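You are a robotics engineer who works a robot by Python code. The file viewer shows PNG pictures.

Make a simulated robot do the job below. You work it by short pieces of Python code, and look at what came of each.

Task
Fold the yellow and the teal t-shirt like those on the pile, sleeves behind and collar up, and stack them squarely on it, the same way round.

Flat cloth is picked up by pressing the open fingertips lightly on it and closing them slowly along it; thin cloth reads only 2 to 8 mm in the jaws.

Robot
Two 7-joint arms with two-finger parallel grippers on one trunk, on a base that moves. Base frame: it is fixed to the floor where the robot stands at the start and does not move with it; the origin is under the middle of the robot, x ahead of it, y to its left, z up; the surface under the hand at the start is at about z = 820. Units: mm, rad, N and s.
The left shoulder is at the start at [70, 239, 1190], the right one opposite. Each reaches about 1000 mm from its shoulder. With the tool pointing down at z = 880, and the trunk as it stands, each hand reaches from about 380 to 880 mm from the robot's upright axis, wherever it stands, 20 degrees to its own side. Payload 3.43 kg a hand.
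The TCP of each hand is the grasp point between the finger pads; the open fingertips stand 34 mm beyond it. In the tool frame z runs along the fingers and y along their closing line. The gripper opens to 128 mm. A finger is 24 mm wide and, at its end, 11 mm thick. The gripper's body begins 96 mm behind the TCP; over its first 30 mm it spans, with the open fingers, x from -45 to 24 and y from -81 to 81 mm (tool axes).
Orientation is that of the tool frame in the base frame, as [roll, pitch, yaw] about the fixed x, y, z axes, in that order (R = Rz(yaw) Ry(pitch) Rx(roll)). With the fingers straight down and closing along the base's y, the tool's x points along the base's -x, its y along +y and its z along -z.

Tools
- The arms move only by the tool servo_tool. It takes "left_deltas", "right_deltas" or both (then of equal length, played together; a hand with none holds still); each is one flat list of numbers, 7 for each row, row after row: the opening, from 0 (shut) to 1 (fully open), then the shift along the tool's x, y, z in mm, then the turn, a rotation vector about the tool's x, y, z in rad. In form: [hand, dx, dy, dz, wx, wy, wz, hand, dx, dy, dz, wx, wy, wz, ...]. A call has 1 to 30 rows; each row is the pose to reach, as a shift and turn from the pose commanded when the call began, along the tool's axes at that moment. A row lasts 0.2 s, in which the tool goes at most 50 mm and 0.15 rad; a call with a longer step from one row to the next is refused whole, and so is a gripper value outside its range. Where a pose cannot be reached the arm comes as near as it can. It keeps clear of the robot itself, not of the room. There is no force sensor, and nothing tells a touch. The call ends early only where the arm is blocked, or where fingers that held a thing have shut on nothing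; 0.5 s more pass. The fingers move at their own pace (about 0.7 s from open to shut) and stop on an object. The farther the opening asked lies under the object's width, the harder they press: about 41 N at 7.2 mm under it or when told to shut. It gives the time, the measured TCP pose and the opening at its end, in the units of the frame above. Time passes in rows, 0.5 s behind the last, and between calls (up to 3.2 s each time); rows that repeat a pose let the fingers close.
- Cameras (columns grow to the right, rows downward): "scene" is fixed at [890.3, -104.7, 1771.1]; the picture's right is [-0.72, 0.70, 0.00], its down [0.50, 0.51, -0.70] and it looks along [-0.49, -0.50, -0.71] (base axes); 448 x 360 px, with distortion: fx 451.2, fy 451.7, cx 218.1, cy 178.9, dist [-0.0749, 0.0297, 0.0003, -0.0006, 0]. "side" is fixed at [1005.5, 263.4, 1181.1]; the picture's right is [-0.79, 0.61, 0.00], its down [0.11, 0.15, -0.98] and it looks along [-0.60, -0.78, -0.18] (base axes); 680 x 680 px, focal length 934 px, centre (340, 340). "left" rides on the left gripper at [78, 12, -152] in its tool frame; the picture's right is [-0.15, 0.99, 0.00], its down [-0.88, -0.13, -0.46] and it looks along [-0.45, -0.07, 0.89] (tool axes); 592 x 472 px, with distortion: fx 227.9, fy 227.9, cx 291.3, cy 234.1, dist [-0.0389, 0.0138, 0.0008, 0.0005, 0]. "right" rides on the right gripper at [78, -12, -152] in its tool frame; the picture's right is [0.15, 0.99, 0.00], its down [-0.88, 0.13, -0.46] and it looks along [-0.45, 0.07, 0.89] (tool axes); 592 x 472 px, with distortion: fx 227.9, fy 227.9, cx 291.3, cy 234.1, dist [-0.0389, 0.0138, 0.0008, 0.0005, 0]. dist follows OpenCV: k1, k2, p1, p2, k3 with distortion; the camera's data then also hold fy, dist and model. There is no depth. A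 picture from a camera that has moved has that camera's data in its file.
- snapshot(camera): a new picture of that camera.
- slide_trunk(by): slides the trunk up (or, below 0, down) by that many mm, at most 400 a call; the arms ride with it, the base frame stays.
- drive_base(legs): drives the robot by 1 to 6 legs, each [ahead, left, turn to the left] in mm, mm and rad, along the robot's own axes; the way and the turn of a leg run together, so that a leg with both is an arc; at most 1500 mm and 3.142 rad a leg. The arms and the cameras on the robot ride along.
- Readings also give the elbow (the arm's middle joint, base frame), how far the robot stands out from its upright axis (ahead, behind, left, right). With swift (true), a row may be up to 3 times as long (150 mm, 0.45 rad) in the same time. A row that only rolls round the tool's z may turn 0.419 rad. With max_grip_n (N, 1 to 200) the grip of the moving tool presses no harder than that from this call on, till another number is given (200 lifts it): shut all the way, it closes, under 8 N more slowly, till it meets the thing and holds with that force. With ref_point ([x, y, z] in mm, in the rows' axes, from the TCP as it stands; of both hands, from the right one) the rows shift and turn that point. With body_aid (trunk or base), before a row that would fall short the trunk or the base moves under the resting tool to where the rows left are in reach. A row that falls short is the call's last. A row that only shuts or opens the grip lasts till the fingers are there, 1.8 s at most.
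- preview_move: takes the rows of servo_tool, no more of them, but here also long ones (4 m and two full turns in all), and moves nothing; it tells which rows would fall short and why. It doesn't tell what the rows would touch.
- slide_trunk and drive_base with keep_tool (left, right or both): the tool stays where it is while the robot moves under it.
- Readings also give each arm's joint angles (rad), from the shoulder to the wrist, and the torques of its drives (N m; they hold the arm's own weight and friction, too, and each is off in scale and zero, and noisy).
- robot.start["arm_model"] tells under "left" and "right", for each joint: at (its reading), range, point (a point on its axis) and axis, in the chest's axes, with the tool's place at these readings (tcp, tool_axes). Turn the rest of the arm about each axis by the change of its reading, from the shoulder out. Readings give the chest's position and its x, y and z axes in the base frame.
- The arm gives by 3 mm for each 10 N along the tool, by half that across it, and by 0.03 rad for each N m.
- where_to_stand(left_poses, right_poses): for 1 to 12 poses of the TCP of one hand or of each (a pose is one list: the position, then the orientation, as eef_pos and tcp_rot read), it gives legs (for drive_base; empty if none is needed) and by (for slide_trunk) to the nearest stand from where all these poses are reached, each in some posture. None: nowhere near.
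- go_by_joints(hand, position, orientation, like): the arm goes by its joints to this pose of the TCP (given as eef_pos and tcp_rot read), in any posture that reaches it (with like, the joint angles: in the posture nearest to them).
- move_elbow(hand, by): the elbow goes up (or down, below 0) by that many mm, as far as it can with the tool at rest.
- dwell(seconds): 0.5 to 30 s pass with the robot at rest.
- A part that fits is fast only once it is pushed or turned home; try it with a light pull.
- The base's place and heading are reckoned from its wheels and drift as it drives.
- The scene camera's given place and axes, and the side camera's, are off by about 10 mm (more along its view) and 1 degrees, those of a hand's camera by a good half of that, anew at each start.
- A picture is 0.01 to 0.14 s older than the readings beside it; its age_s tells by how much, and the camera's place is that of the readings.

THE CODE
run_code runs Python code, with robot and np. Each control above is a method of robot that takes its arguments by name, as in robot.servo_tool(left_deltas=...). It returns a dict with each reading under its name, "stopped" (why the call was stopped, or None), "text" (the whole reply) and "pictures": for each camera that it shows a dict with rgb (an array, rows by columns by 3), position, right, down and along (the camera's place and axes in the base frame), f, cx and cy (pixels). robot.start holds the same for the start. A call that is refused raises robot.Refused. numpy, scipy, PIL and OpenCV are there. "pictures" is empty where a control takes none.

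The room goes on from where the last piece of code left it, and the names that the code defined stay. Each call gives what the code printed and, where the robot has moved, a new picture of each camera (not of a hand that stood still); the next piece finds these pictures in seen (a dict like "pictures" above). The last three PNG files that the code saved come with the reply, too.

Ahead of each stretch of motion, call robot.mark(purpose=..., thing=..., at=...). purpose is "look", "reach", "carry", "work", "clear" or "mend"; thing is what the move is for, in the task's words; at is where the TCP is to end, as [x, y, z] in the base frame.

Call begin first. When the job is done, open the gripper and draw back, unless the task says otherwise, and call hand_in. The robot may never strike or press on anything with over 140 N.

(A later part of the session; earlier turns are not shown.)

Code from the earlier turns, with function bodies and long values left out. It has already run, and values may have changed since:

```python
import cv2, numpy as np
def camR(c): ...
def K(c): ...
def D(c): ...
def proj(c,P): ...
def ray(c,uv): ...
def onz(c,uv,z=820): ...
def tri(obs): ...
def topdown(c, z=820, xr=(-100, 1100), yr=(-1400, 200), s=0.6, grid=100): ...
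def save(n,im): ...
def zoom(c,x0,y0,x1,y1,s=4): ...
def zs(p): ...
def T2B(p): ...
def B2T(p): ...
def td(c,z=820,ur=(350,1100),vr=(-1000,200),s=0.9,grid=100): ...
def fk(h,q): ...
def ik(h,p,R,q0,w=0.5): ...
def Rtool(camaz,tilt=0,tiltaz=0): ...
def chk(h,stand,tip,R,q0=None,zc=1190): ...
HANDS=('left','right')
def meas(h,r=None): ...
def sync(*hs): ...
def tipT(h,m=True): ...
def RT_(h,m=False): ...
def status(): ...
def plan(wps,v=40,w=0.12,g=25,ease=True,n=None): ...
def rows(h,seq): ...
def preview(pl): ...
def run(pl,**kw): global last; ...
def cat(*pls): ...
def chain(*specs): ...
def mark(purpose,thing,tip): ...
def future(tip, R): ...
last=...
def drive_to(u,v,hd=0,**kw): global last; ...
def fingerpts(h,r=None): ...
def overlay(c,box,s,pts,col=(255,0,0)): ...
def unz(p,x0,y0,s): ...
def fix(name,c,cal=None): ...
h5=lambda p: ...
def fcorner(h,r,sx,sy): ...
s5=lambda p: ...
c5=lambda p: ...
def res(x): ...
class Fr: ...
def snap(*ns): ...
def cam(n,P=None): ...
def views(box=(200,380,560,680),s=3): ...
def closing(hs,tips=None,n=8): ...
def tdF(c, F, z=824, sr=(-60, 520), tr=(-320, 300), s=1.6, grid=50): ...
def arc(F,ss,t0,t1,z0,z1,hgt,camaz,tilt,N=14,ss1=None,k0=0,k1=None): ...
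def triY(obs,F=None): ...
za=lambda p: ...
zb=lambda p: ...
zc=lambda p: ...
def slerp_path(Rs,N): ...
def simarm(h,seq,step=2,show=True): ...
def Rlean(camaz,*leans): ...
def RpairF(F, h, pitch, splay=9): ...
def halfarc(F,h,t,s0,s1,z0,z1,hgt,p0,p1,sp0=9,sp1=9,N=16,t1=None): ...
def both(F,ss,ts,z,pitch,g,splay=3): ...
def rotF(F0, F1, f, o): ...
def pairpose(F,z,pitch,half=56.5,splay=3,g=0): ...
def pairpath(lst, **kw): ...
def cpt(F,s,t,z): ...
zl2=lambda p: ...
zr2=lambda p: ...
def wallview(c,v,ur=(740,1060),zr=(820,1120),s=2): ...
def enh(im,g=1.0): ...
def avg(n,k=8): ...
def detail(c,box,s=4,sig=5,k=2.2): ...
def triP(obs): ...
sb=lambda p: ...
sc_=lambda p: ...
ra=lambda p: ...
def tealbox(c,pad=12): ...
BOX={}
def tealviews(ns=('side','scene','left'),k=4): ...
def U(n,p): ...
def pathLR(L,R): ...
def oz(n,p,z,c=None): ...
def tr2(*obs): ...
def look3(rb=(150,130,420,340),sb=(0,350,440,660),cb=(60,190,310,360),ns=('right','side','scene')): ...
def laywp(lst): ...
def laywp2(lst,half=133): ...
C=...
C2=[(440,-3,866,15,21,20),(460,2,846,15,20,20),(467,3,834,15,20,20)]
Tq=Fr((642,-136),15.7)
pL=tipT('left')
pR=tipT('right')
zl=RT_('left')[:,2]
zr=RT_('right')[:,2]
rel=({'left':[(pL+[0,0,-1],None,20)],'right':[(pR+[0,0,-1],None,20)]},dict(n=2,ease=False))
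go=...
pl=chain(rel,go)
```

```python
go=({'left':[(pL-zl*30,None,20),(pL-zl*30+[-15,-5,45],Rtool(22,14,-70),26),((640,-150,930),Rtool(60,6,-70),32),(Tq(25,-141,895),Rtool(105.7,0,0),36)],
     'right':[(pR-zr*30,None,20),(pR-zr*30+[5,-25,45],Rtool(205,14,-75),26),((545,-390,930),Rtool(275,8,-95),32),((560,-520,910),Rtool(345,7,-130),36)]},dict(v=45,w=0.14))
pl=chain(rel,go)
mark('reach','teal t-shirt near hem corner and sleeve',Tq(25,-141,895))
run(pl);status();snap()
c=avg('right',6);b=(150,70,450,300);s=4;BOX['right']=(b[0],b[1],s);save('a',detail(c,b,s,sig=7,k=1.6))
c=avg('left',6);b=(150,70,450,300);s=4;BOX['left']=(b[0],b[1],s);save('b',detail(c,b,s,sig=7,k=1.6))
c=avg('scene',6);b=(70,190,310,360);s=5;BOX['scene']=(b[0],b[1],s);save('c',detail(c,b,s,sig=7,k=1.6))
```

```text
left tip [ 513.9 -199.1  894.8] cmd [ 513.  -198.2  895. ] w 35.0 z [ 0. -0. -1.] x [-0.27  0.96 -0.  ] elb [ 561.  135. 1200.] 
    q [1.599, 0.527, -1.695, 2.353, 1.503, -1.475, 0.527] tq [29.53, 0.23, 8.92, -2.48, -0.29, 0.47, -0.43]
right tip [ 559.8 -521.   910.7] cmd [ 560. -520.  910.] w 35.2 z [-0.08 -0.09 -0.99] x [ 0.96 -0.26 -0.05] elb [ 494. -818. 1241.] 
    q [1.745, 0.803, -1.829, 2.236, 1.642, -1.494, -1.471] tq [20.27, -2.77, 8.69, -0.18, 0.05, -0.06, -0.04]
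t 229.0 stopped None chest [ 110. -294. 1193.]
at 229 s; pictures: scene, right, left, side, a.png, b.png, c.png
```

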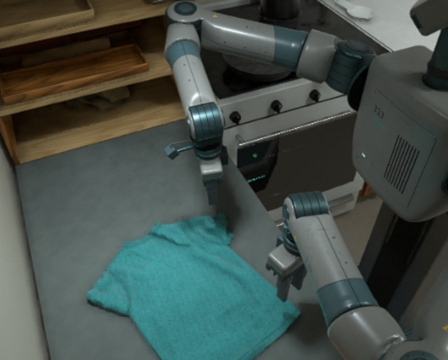

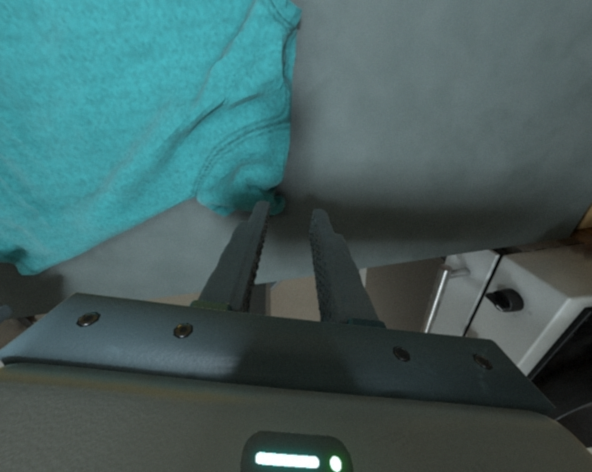

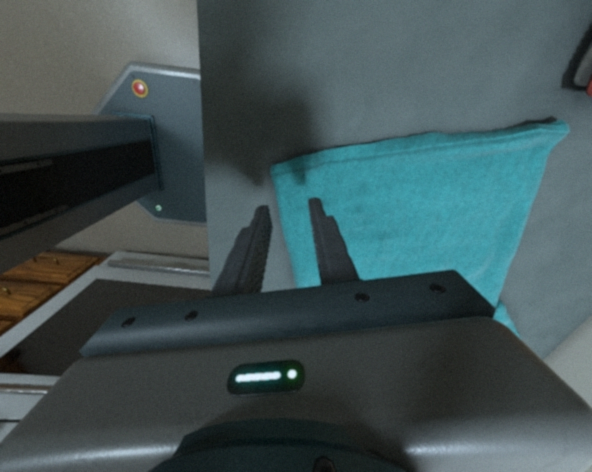

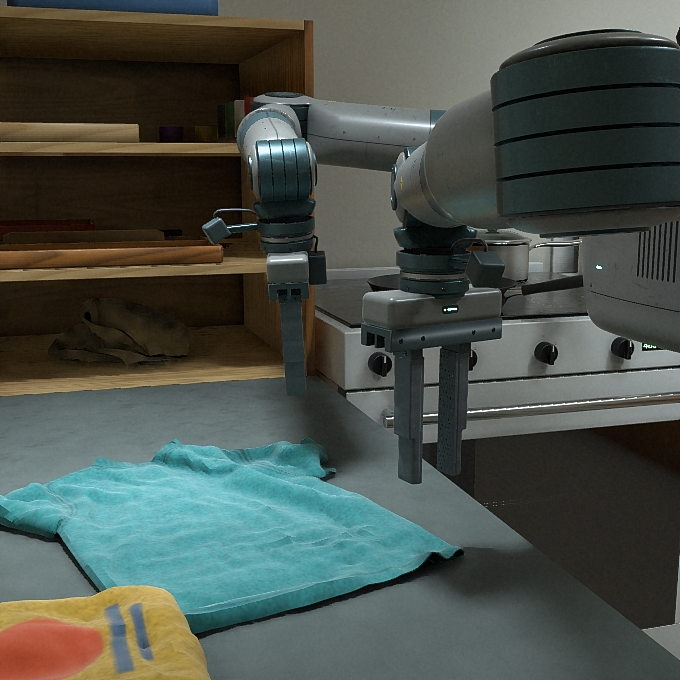

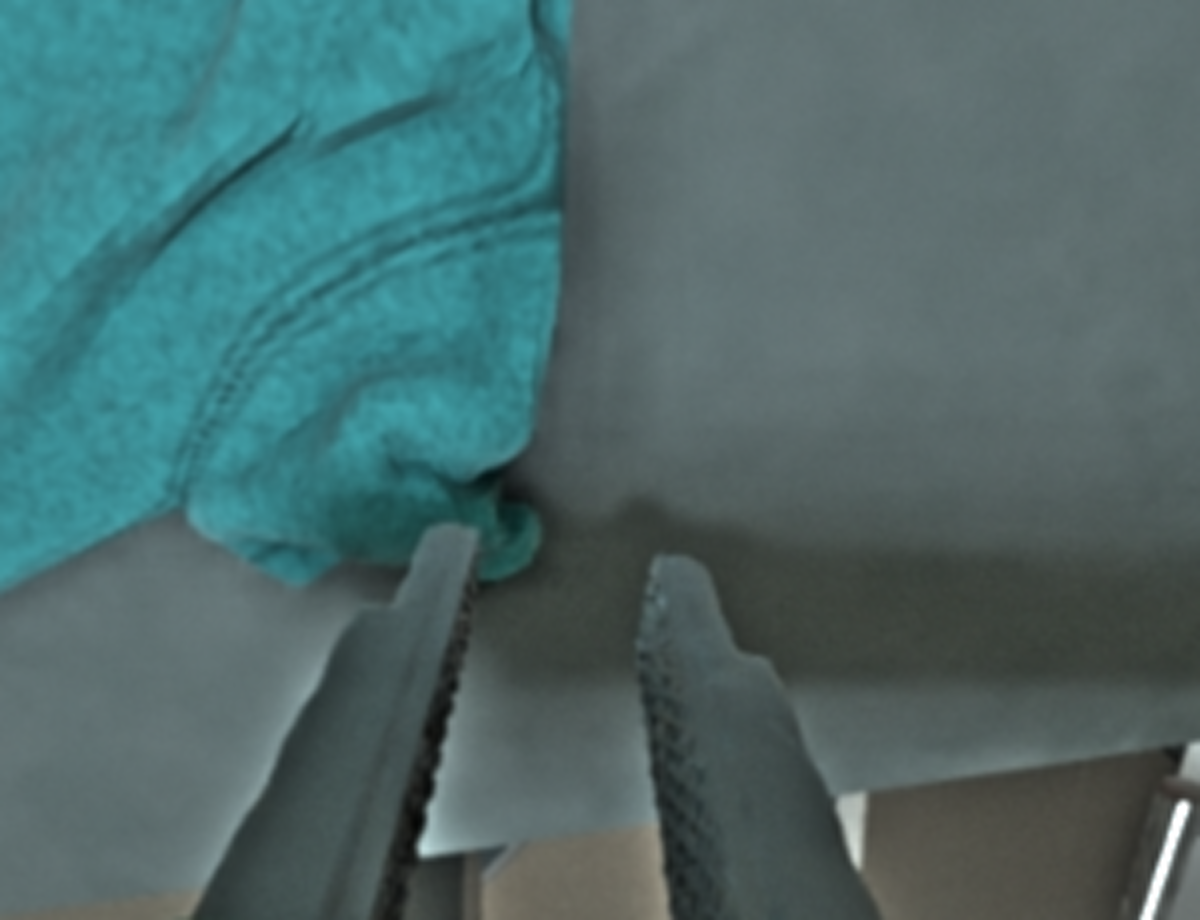

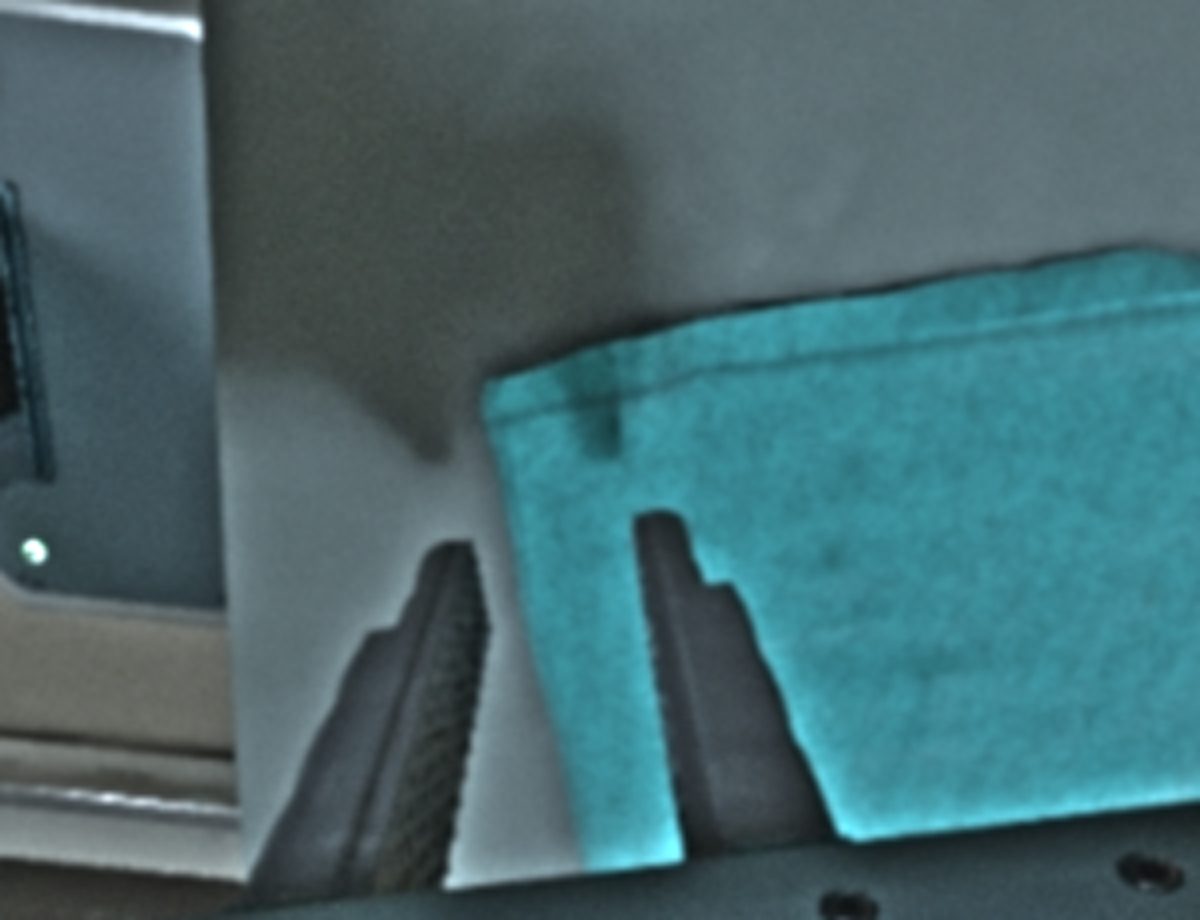

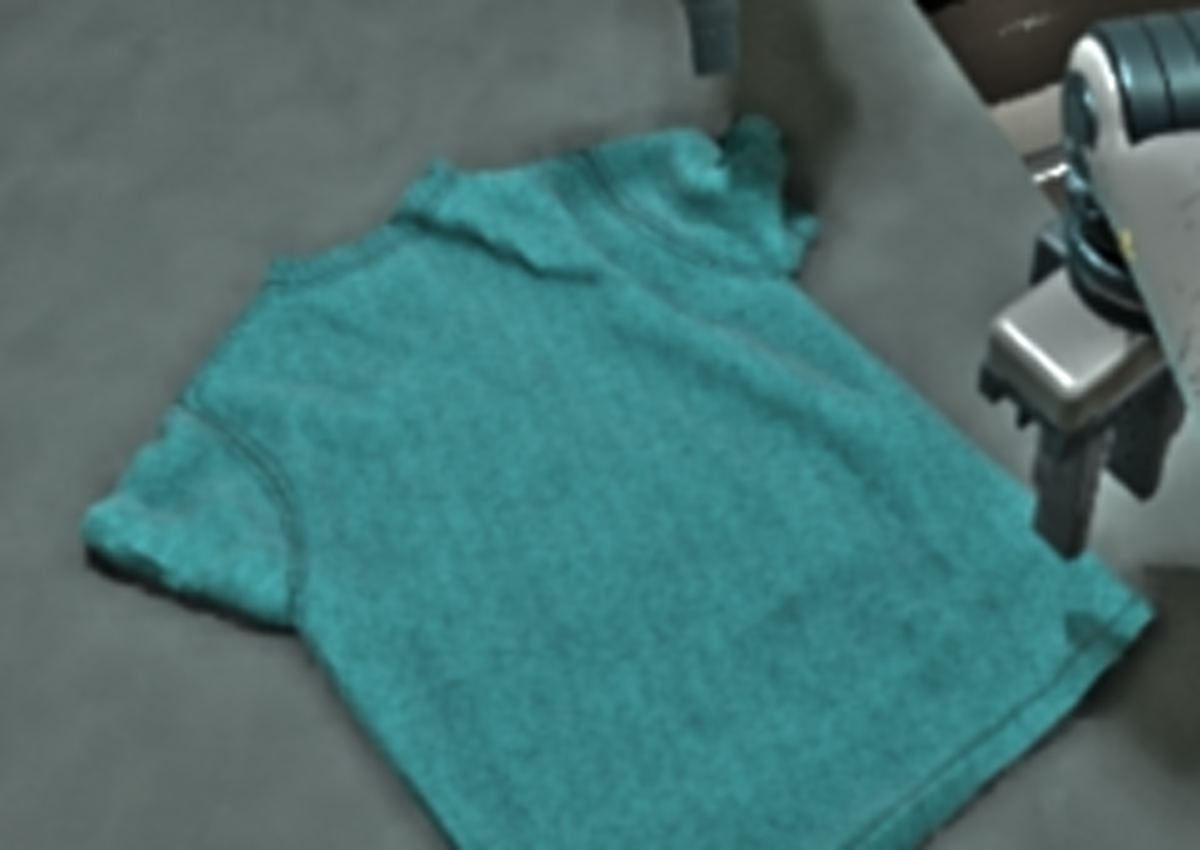

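```python
c=avg('side',8);b=(140,410,360,510);s=5.6;BOX['side']=(b[0],b[1],s);save('a',detail(c,b,s,sig=7,k=1.8))
Rcam=avg('right',8);Lcam=avg('left',8);Scam=avg('scene',8)
save('b',tdF(Rcam,Tq,828,(200,480),(-280,20),3.8,25))
save('c',tdF(Scam,Tq,826,(-30,480),(-280,280),2.0,50))
def FT_(p,F=None):
    F=Tq if F is None else F
    d=np.array(p)-F.o;return np.round([d@F.s,d@F.t,p[2]],1)
for p in [(484,382),(500,480),(525,620),(585,865),(620,338),(880,290),(1140,250)]:
    print('left',p,[FT_(oz('left',p,z)) for z in (824,832)])
c=cam('left')
for uv in [(568,124),(550,155),(500,303)]: print(uv,FT_(B2T(onz(c,uv,826)[0])))
```

```text
left (484, 382) [array([  -7.2, -157.5,  824. ]), array([  -8.6, -156.5,  832. ])]
left (500, 480) [array([  21.6, -158.2,  824. ]), array([  19.4, -157.3,  832. ])]
left (525, 620) [array([  68. , -158.8,  824. ]), array([  64.4, -157.8,  832. ])]
left (585, 865) [array([ 170.1, -154.1,  824. ]), array([ 163.4, -153.2,  832. ])]
left (620, 338) [array([ -13.2, -117.8,  824. ]), array([ -14.4, -118. ,  832. ])]
left (880, 290) [array([-15.3, -46. , 824. ]), array([-16.4, -48.4, 832. ])]
left (1140, 250) [array([-15.6,  23.9, 824. ]), array([-16.7,  19.4, 832. ])]
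(568, 124) [ -3.2 161.8 826. ]
(550, 155) [ 27.2 155.2 826. ]
(500, 303) [253.3 159.8 826. ]
at 229 s; pictures: a.png, b.png, c.png
```

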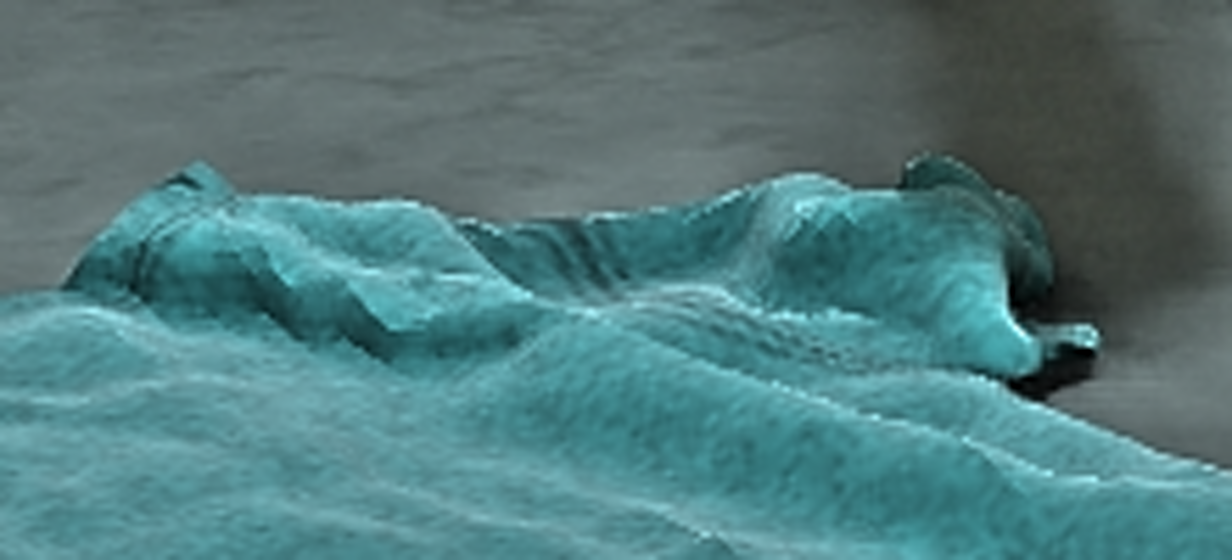

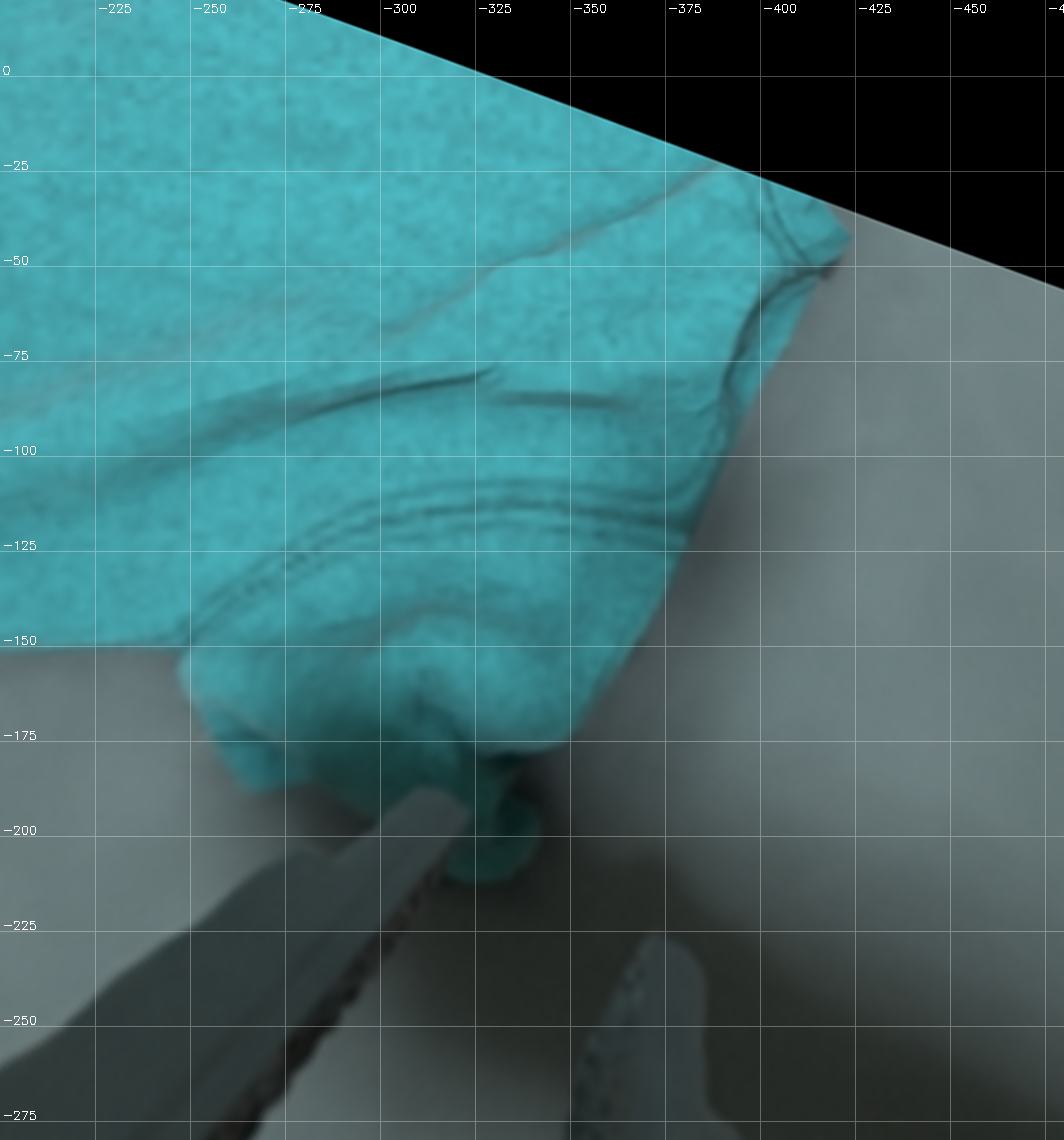

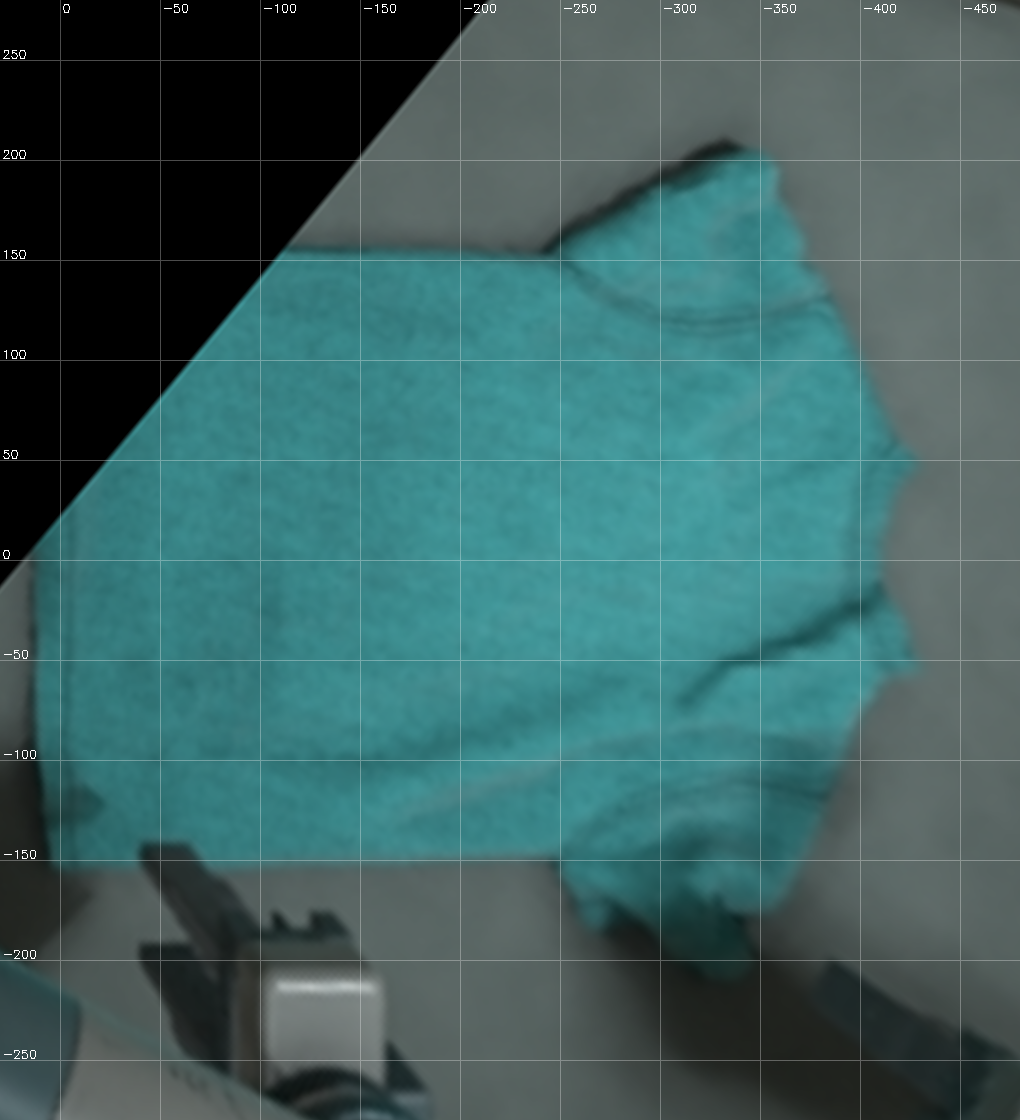

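```python
def trF(*obs):
    p,e=tri([(cam(n),unz(px,*BOX[n])) for n,px in obs]);return FT_(B2T(p)),np.round(e,1)
print('cuff top',trF(('side',(925,157)),('scene',(760,120)),('right',(535,515))))
print('cuff top',trF(('side',(925,157)),('scene',(760,120))))
print('hump',trF(('side',(790,178)),('scene',(690,135)),('right',(520,435))))
print('cuff low',trF(('side',(1095,335)),('scene',(815,220)),('right',(300,583))))
print('loop out',trF(('side',(1045,240)),('right',(495,578))))
print('seam',trF(('side',(560,222)),('scene',(590,155)),('right',(557,210))))
c=avg('right',10);save('a',detail(c,(190,140,310,235),10,sig=6,k=2.2))
c=avg('scene',10);save('b',detail(c,(180,200,245,255),16,sig=6,k=2.0))
c=avg('side',10);save('c',detail(c,(255,425,345,490),12,sig=6,k=2.0))
```

```text
cuff top (array([ 339. , -195.9,  842.1]), array([ 6. , 10.6,  5.9]))
cuff top (array([ 325.4, -189.6,  851.6]), array([6.4, 6.4]))
hump (array([ 349.1, -165.8,  842.6]), array([4.2, 3.2, 3.6]))
cuff low (array([ 267.9, -189.2,  825. ]), array([0.7, 1.4, 0.8]))
loop out (array([ 323.3, -212.4,  827.6]), array([0.1, 0.1]))
seam (array([ 379.6, -121.2,  831.6]), array([2.4, 2.5, 2.1]))
at 229 s; pictures: a.png, b.png, c.png
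```

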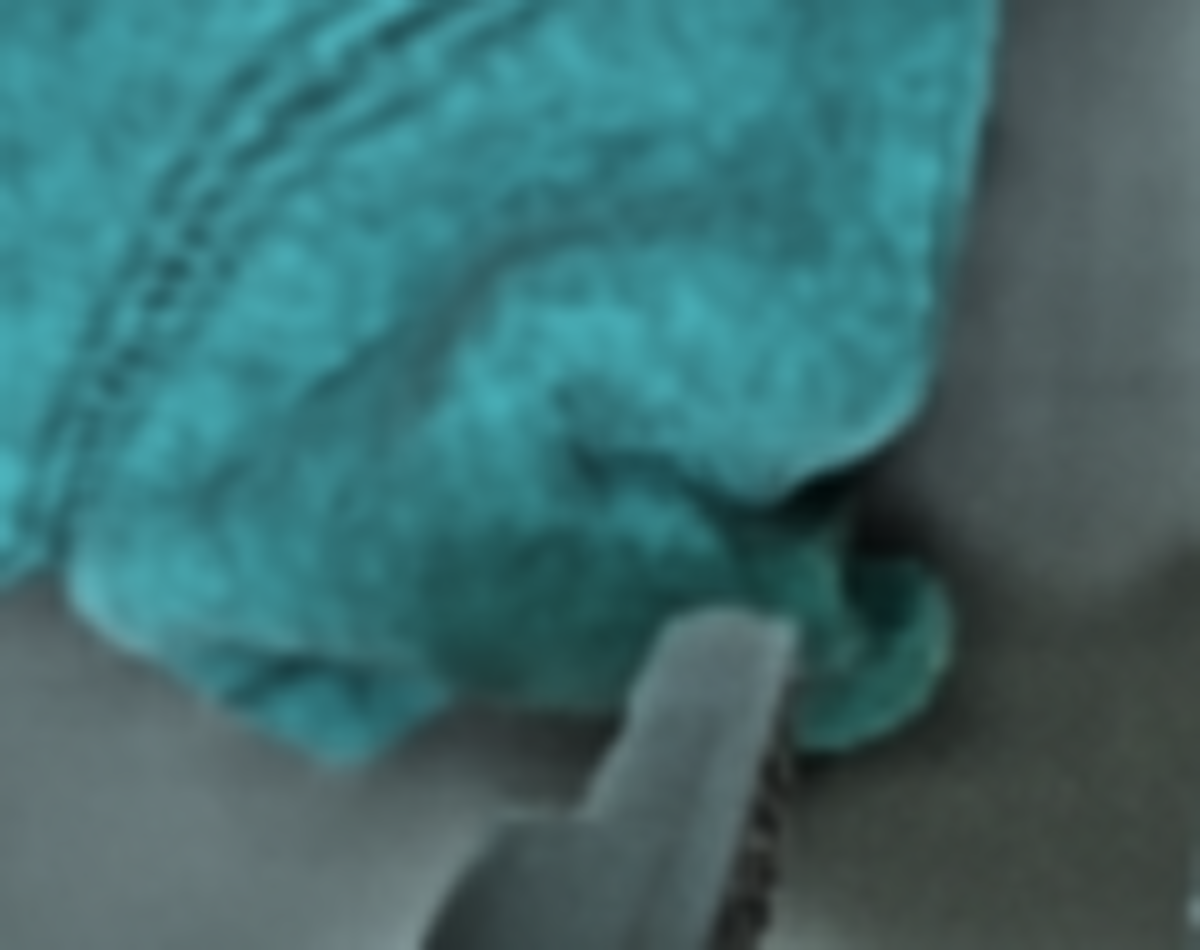

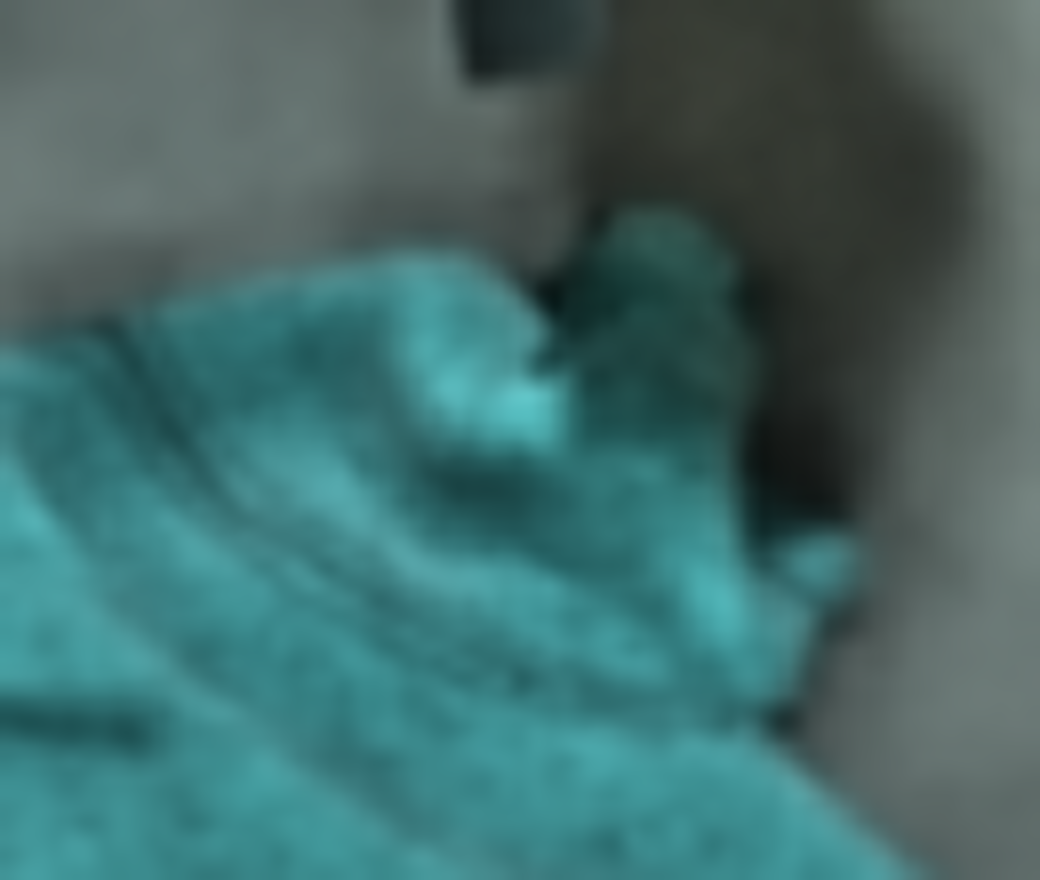

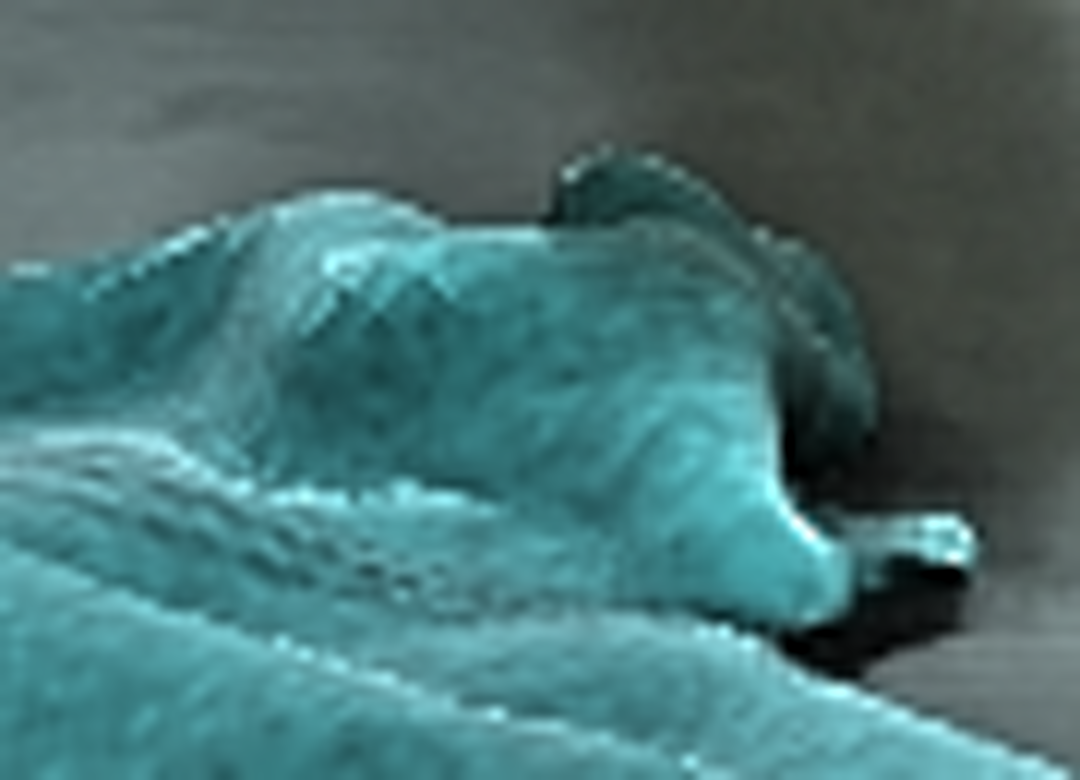

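```python
nn=np.array([0.85,-0.53]);ee=np.array([-0.53,-0.85])
c0=378*nn-5*ee;c1=364*nn-5*ee;print(c0,c1)
RLs=Rtool(105.7,0,0);RRs=Rtool(-16,6,-175)
dn=({'left':[(Tq(18,-142.5,858),RLs,36),(Tq(18,-142.5,819),RLs,36)],'right':[(Tq(*c0,866),RRs,38),(Tq(*c0,820),RRs,38)]},dict(v=22))
hold=({'left':[(None,None,36)],'right':[(None,None,38)]},dict(n=1))
cl=({'left':[(Tq(18,-128.5,820),None,0)],'right':[(Tq(*c1,821.5),None,0)]},dict(n=7,ease=False))
h2=({h:[(None,None,0)] for h in HANDS},dict(n=1))
pull=({'left':[(Tq(18,-129,823),None,0),(Tq(18,-129,824),None,0)],'right':[(Tq(311,-198,832),None,0),(Tq(308,-219,838),None,0)]},dict(v=12))
pl=chain(dn,hold,cl,h2,pull)
simarm('right',pl['right'],step=4)
```

```text
[ 323.95 -196.09] [ 312.05 -188.67]
[ 556. -516.  902.] e 0.0 elb [ 494. -817. 1234.] wr [ 579. -496. 1170.] [ 1.72  0.8  -1.84  2.23  1.63 -1.47 -1.48]
[ 541. -501.  830.] e 0.0 elb [ 496. -817. 1186.] wr [ 569. -498. 1098.] [ 1.58  0.8  -1.88  2.22  1.49 -1.35 -1.44]
[ 542. -497.  820.] e 0.0 elb [ 500. -813. 1181.] wr [ 570. -495. 1089.] [ 1.56  0.79 -1.89  2.21  1.47 -1.34 -1.44]
[ 544. -489.  821.] e 0.0 elb [ 506. -806. 1181.] wr [ 572. -487. 1090.] [ 1.56  0.77 -1.88  2.2   1.48 -1.34 -1.42]
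[ 536. -489.  832.] e 0.0 elb [ 504. -808. 1186.] wr [ 564. -486. 1100.] [ 1.58  0.78 -1.88  2.24  1.49 -1.35 -1.4 ]
[ 515. -492.  838.] e 0.0 elb [ 498. -815. 1189.] wr [ 543. -489. 1107.] [ 1.58  0.8  -1.88  2.31  1.48 -1.36 -1.35]
at 229 s; pictures: none, as the robot has not moved
```

```python
mark('reach','teal t-shirt near hem corner and sleeve',Tq(*c1,821.5))
run(chain(dn,hold,cl,h2));status()
if last['stopped'] is None:
    mark('work','teal t-shirt near sleeve',Tq(308,-219,838))
    run(chain(pull));status()
snap()
c=avg('right',4);b=(120,20,420,260);s=4;BOX['right']=(b[0],b[1],s);save('a',detail(c,b,s,sig=7,k=1.6))
c=avg('side',4);b=(140,400,500,600);s=3.4;BOX['side']=(b[0],b[1],s);save('b',detail(c,b,s,sig=7,k=1.8))
save('c',tdF(avg('scene',6),Tq,826,(-30,480),(-280,280),2.0,50))
```

```text
left tip [ 521.2 -190.3  822.2] cmd [ 523.2 -188.1  820. ] w 5.0 z [-0. -0. -1.] x [-0.27  0.96 -0.  ] elb [ 555.  142. 1152.] 
    q [1.48, 0.548, -1.798, 2.293, 1.328, -1.415, 0.471] tq [28.25, 2.67, 7.38, -3.04, -2.1, -0.58, -0.54]
right tip [ 544.1 -490.   823.6] cmd [ 544.8 -487.5  821.5] w 3.8 z [-0.1  -0.01 -1.  ] x [ 0.96 -0.28 -0.09] elb [ 506. -806. 1184.] 
    q [1.569, 0.766, -1.887, 2.218, 1.471, -1.34, -1.401] tq [18.29, -2.65, 7.96, 0.66, -0.38, 0.89, -0.11]
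t 232.2 stopped None chest [ 108. -295. 1194.]
left tip [ 523.2 -189.   823.7] cmd [ 522.7 -188.2  824. ] w 5.0 z [ 0. -0. -1.] x [-0.27  0.96 -0.  ] elb [ 554.  143. 1153.] 
    q [1.485, 0.548, -1.794, 2.299, 1.328, -1.421, 0.476] tq [30.01, 1.56, 9.57, -1.33, -0.12, 0.02, -0.42]
right tip [ 515.2 -492.   838.6] cmd [ 514.5 -491.8  838. ] w 3.8 z [-0.11 -0.01 -0.99] x [ 0.95 -0.28 -0.1 ] elb [ 501. -814. 1194.] 
    q [1.606, 0.789, -1.895, 2.314, 1.489, -1.349, -1.335] tq [20.26, -1.42, 7.35, 0.79, 0.1, -0.19, -0.04]
t 233.7 stopped None chest [ 110. -294. 1193.]
at 234 s; pictures: scene, right, left, side, a.png, b.png, c.png
```

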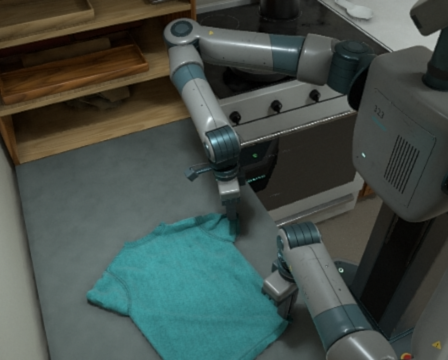

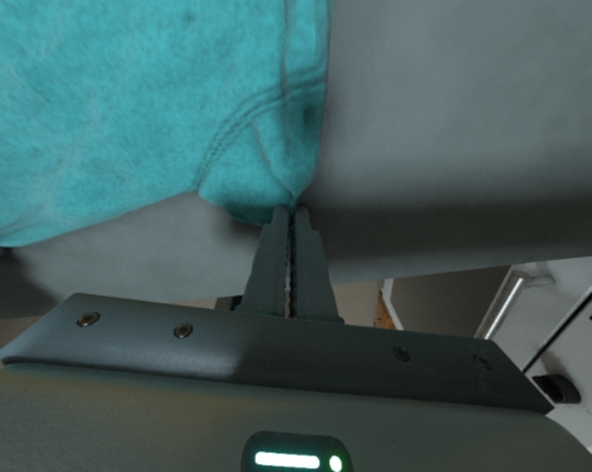

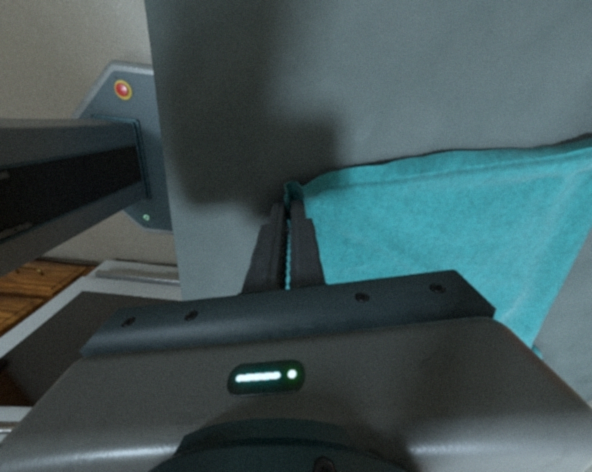

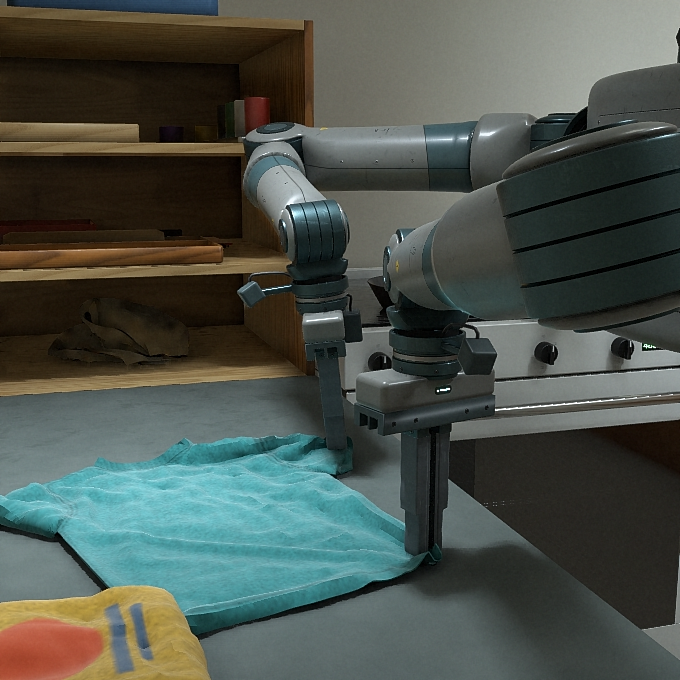

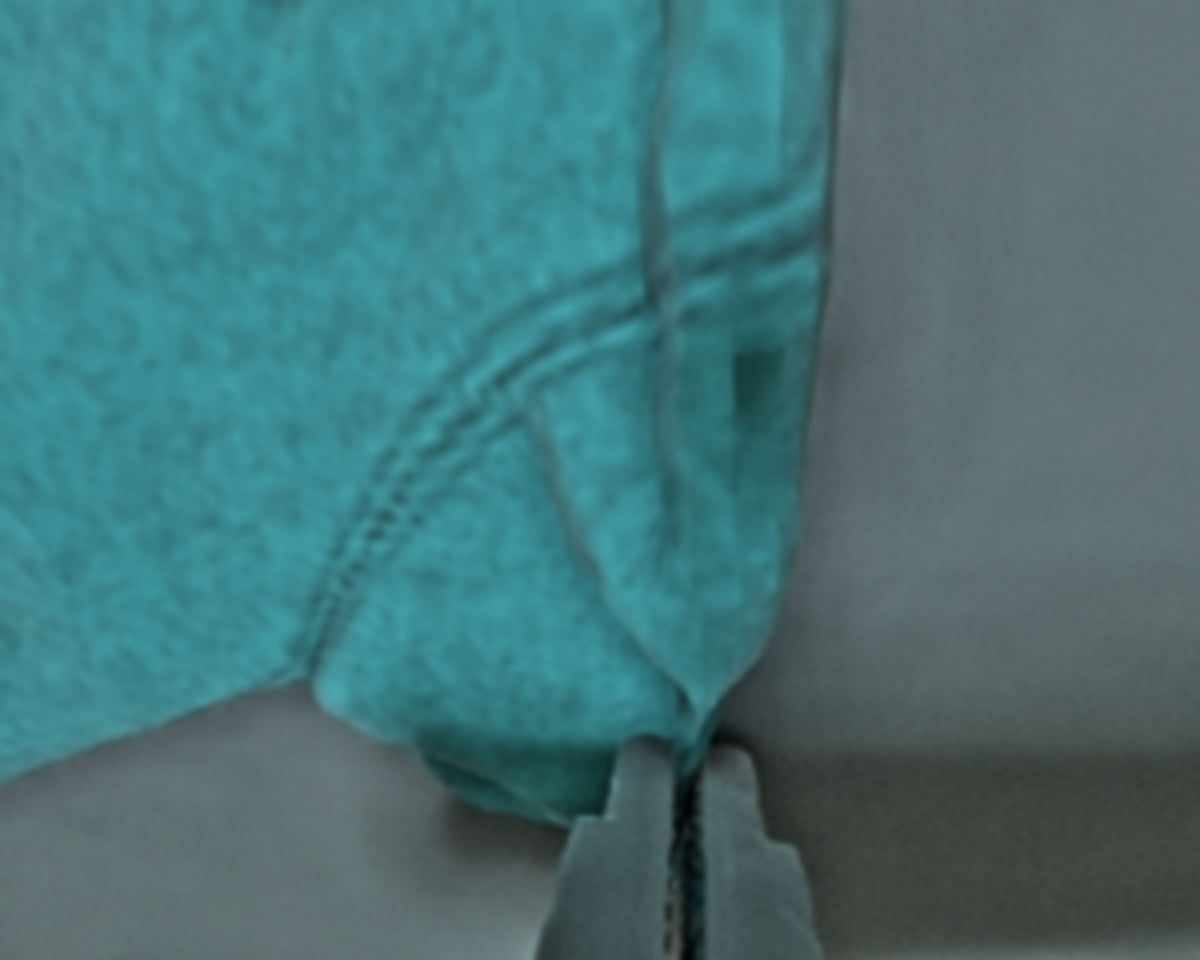

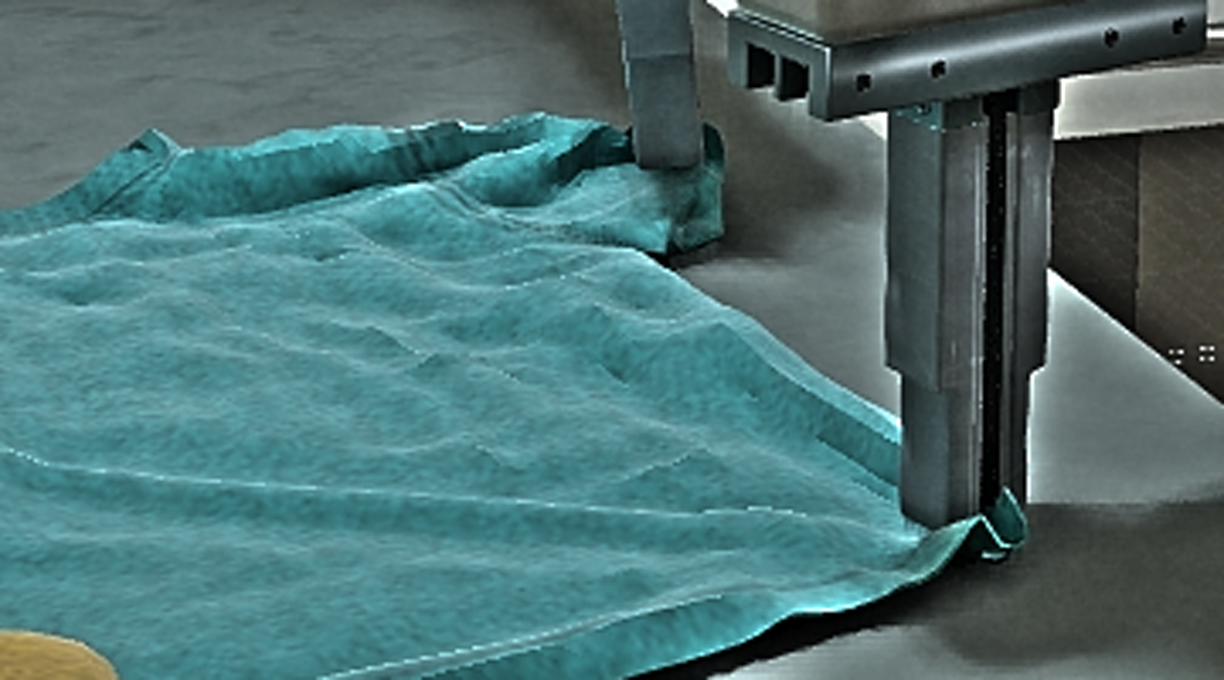

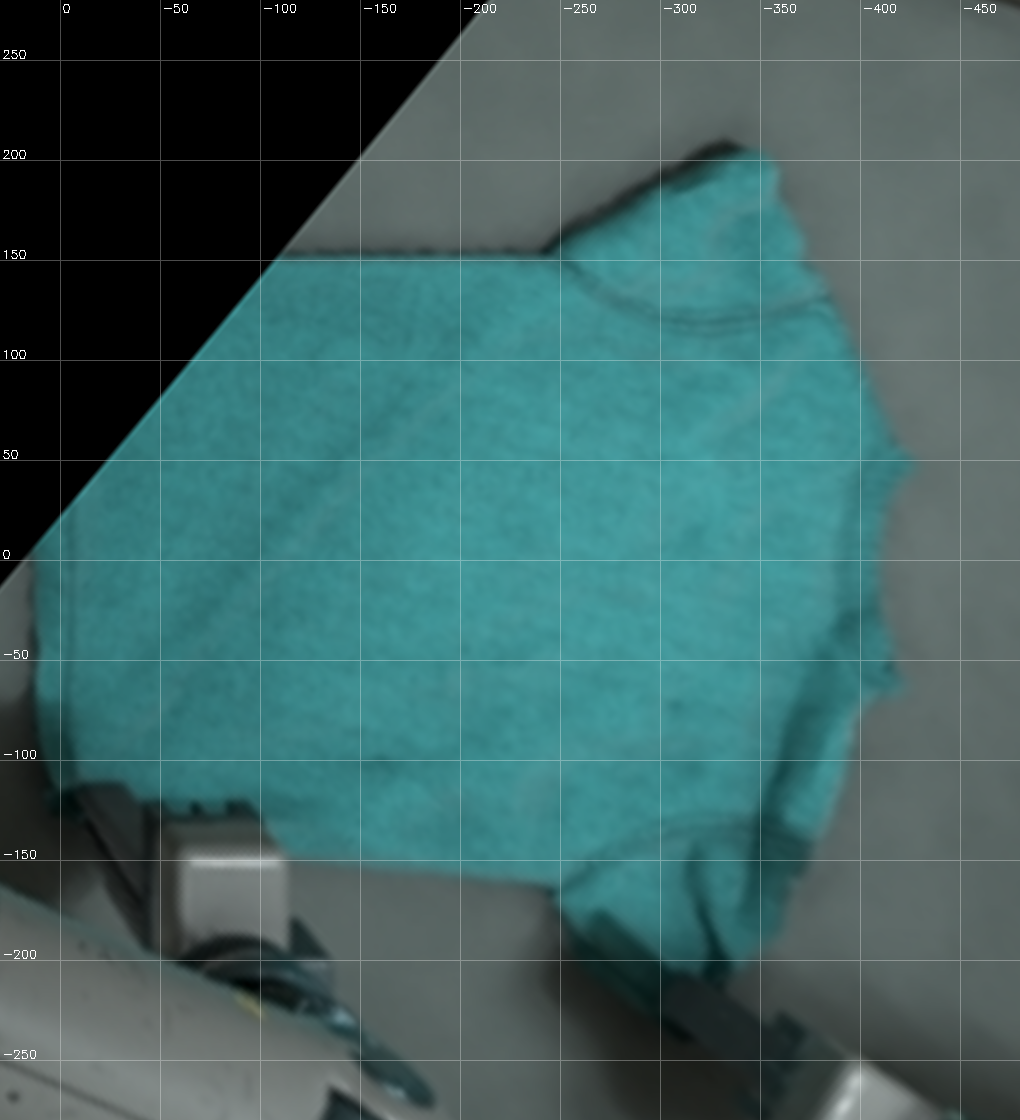

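```python
aL=arc(Tq,18,-129,-50,824,836,33,90,42)
aR=arc(Tq,308,-219,38,838,840,84,0,0,ss1=314)
Rs=slerp_path([RT_('right'),Rtool(-74,18,160),Rtool(-129,36,148)],14)
aR=[(p,R,0) for (p,_,_),R in zip(aR,Rs)]
pl=plan({'left':aL,'right':aR},v=25);preview(pl)
simarm('left',pl['left'],step=5);simarm('right',pl['right'],step=4)
```

```text
18 rows; every row is in reach
[ 523. -188.  827.] e 0.0 elb [ 554.  146. 1154.] wr [ 529. -187. 1097.] [ 1.49  0.55 -1.79  2.27  1.37 -1.41  0.44]
[ 540. -183.  855.] e 0.0 elb [ 544.  165. 1158.] wr [ 600. -166. 1118.] [ 1.49  0.6  -1.69  2.09  1.66 -1.42  0.17]
[ 574. -174.  862.] e 0.0 elb [ 544.  162. 1142.] wr [ 686. -142. 1106.] [ 1.44  0.6  -1.63  1.82  1.88 -1.51 -0.1 ]
[ 597. -167.  844.] e 0.0 elb [ 551.  139. 1111.] wr [ 758. -122. 1056.] [ 1.36  0.54 -1.6   1.52  2.03 -1.64 -0.33]
[ 599. -167.  836.] e 0.0 elb [ 552.  131. 1100.] wr [ 773. -118. 1037.] [ 1.33  0.51 -1.6   1.44  2.06 -1.67 -0.38]
[ 516. -491.  846.] e 0.0 elb [ 499. -813. 1197.] wr [ 547. -489. 1114.] [ 1.61  0.79 -1.89  2.3   1.52 -1.35 -1.31]
[ 554. -482.  899.] e 0.0 elb [ 506. -803. 1228.] wr [ 613. -489. 1163.] [ 1.7   0.76 -1.83  2.11  1.78 -1.41 -1.04]
[ 636. -461.  923.] e 0.0 elb [ 532. -768. 1235.] wr [ 714. -488. 1180.] [ 1.71  0.66 -1.81  1.77  1.96 -1.45 -0.82]
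[ 721. -439.  902.] e 0.0 elb [ 574. -693. 1206.] wr [ 833. -486. 1143.] [ 1.62  0.46 -1.82  1.25  2.12 -1.57 -0.69]
[ 762. -428.  848.] e 0.0 elb [ 591. -631. 1151.] wr [ 896. -508. 1069.] [ 1.49  0.31 -1.83  0.8   2.23 -1.65 -0.51]
[ 764. -428.  840.] e 0.0 elb [ 592. -627. 1144.] wr [ 898. -512. 1059.] [ 1.47  0.3  -1.83  0.76  2.24 -1.65 -0.48]
at 234 s; pictures: scene, side
```

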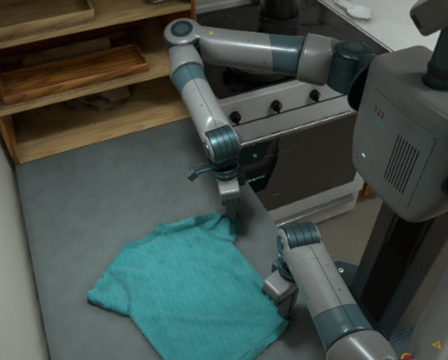

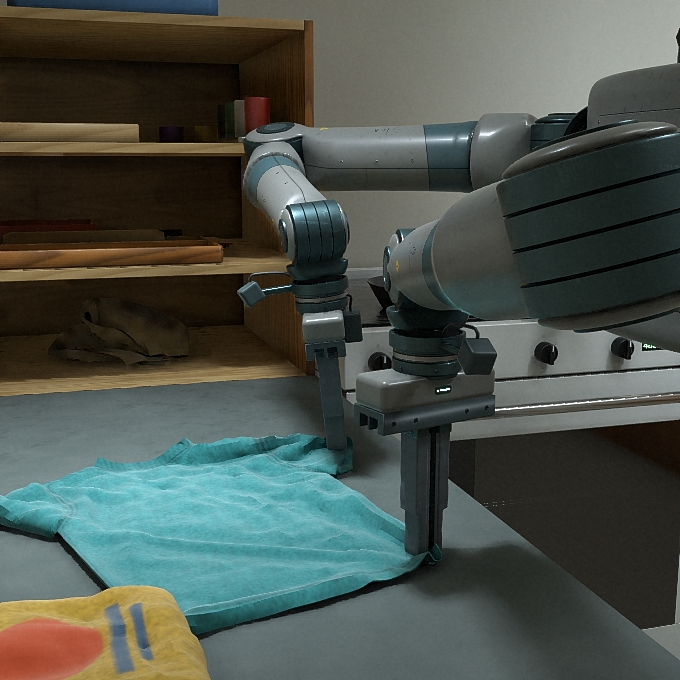

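```python
mark('work','teal t-shirt near side',Tq(314,38,840))
run(pl);status();snap()
c=avg('side',4);b=(0,400,460,660);s=2.7;BOX['side']=(b[0],b[1],s);save('a',detail(c,b,s,sig=7,k=1.8))
save('b',tdF(avg('right',4),Tq,832,(-30,480),(-200,260),2.0,50))
save('c',tdF(avg('left',4),Tq,832,(-30,480),(-200,260),2.0,50))
```

```text
left tip [ 599.8 -167.5  835.9] cmd [ 598.7 -166.9  836. ] w 4.8 z [-0.64 -0.18 -0.75] x [-0.27  0.96 -0.01] elb [ 553.  133. 1113.] 
    q [1.368, 0.524, -1.655, 1.464, 2.091, -1.632, -0.389] tq [36.86, 2.54, 10.85, -0.2, 0.84, -0.24, -0.15]
right tip [ 764.1 -428.3  840.2] cmd [ 763.6 -428.   840. ] w 3.8 z [-0.5   0.31 -0.81] x [-0.61 -0.79  0.07] elb [ 590. -636. 1148.] 
    q [1.48, 0.321, -1.827, 0.815, 2.234, -1.635, -0.452] tq [31.4, 0.11, 6.9, -1.56, 0.36, -0.37, -0.05]
t 238.6 stopped None chest [ 111. -293. 1194.]
at 239 s; pictures: scene, right, left, side, a.png, b.png, c.png
```

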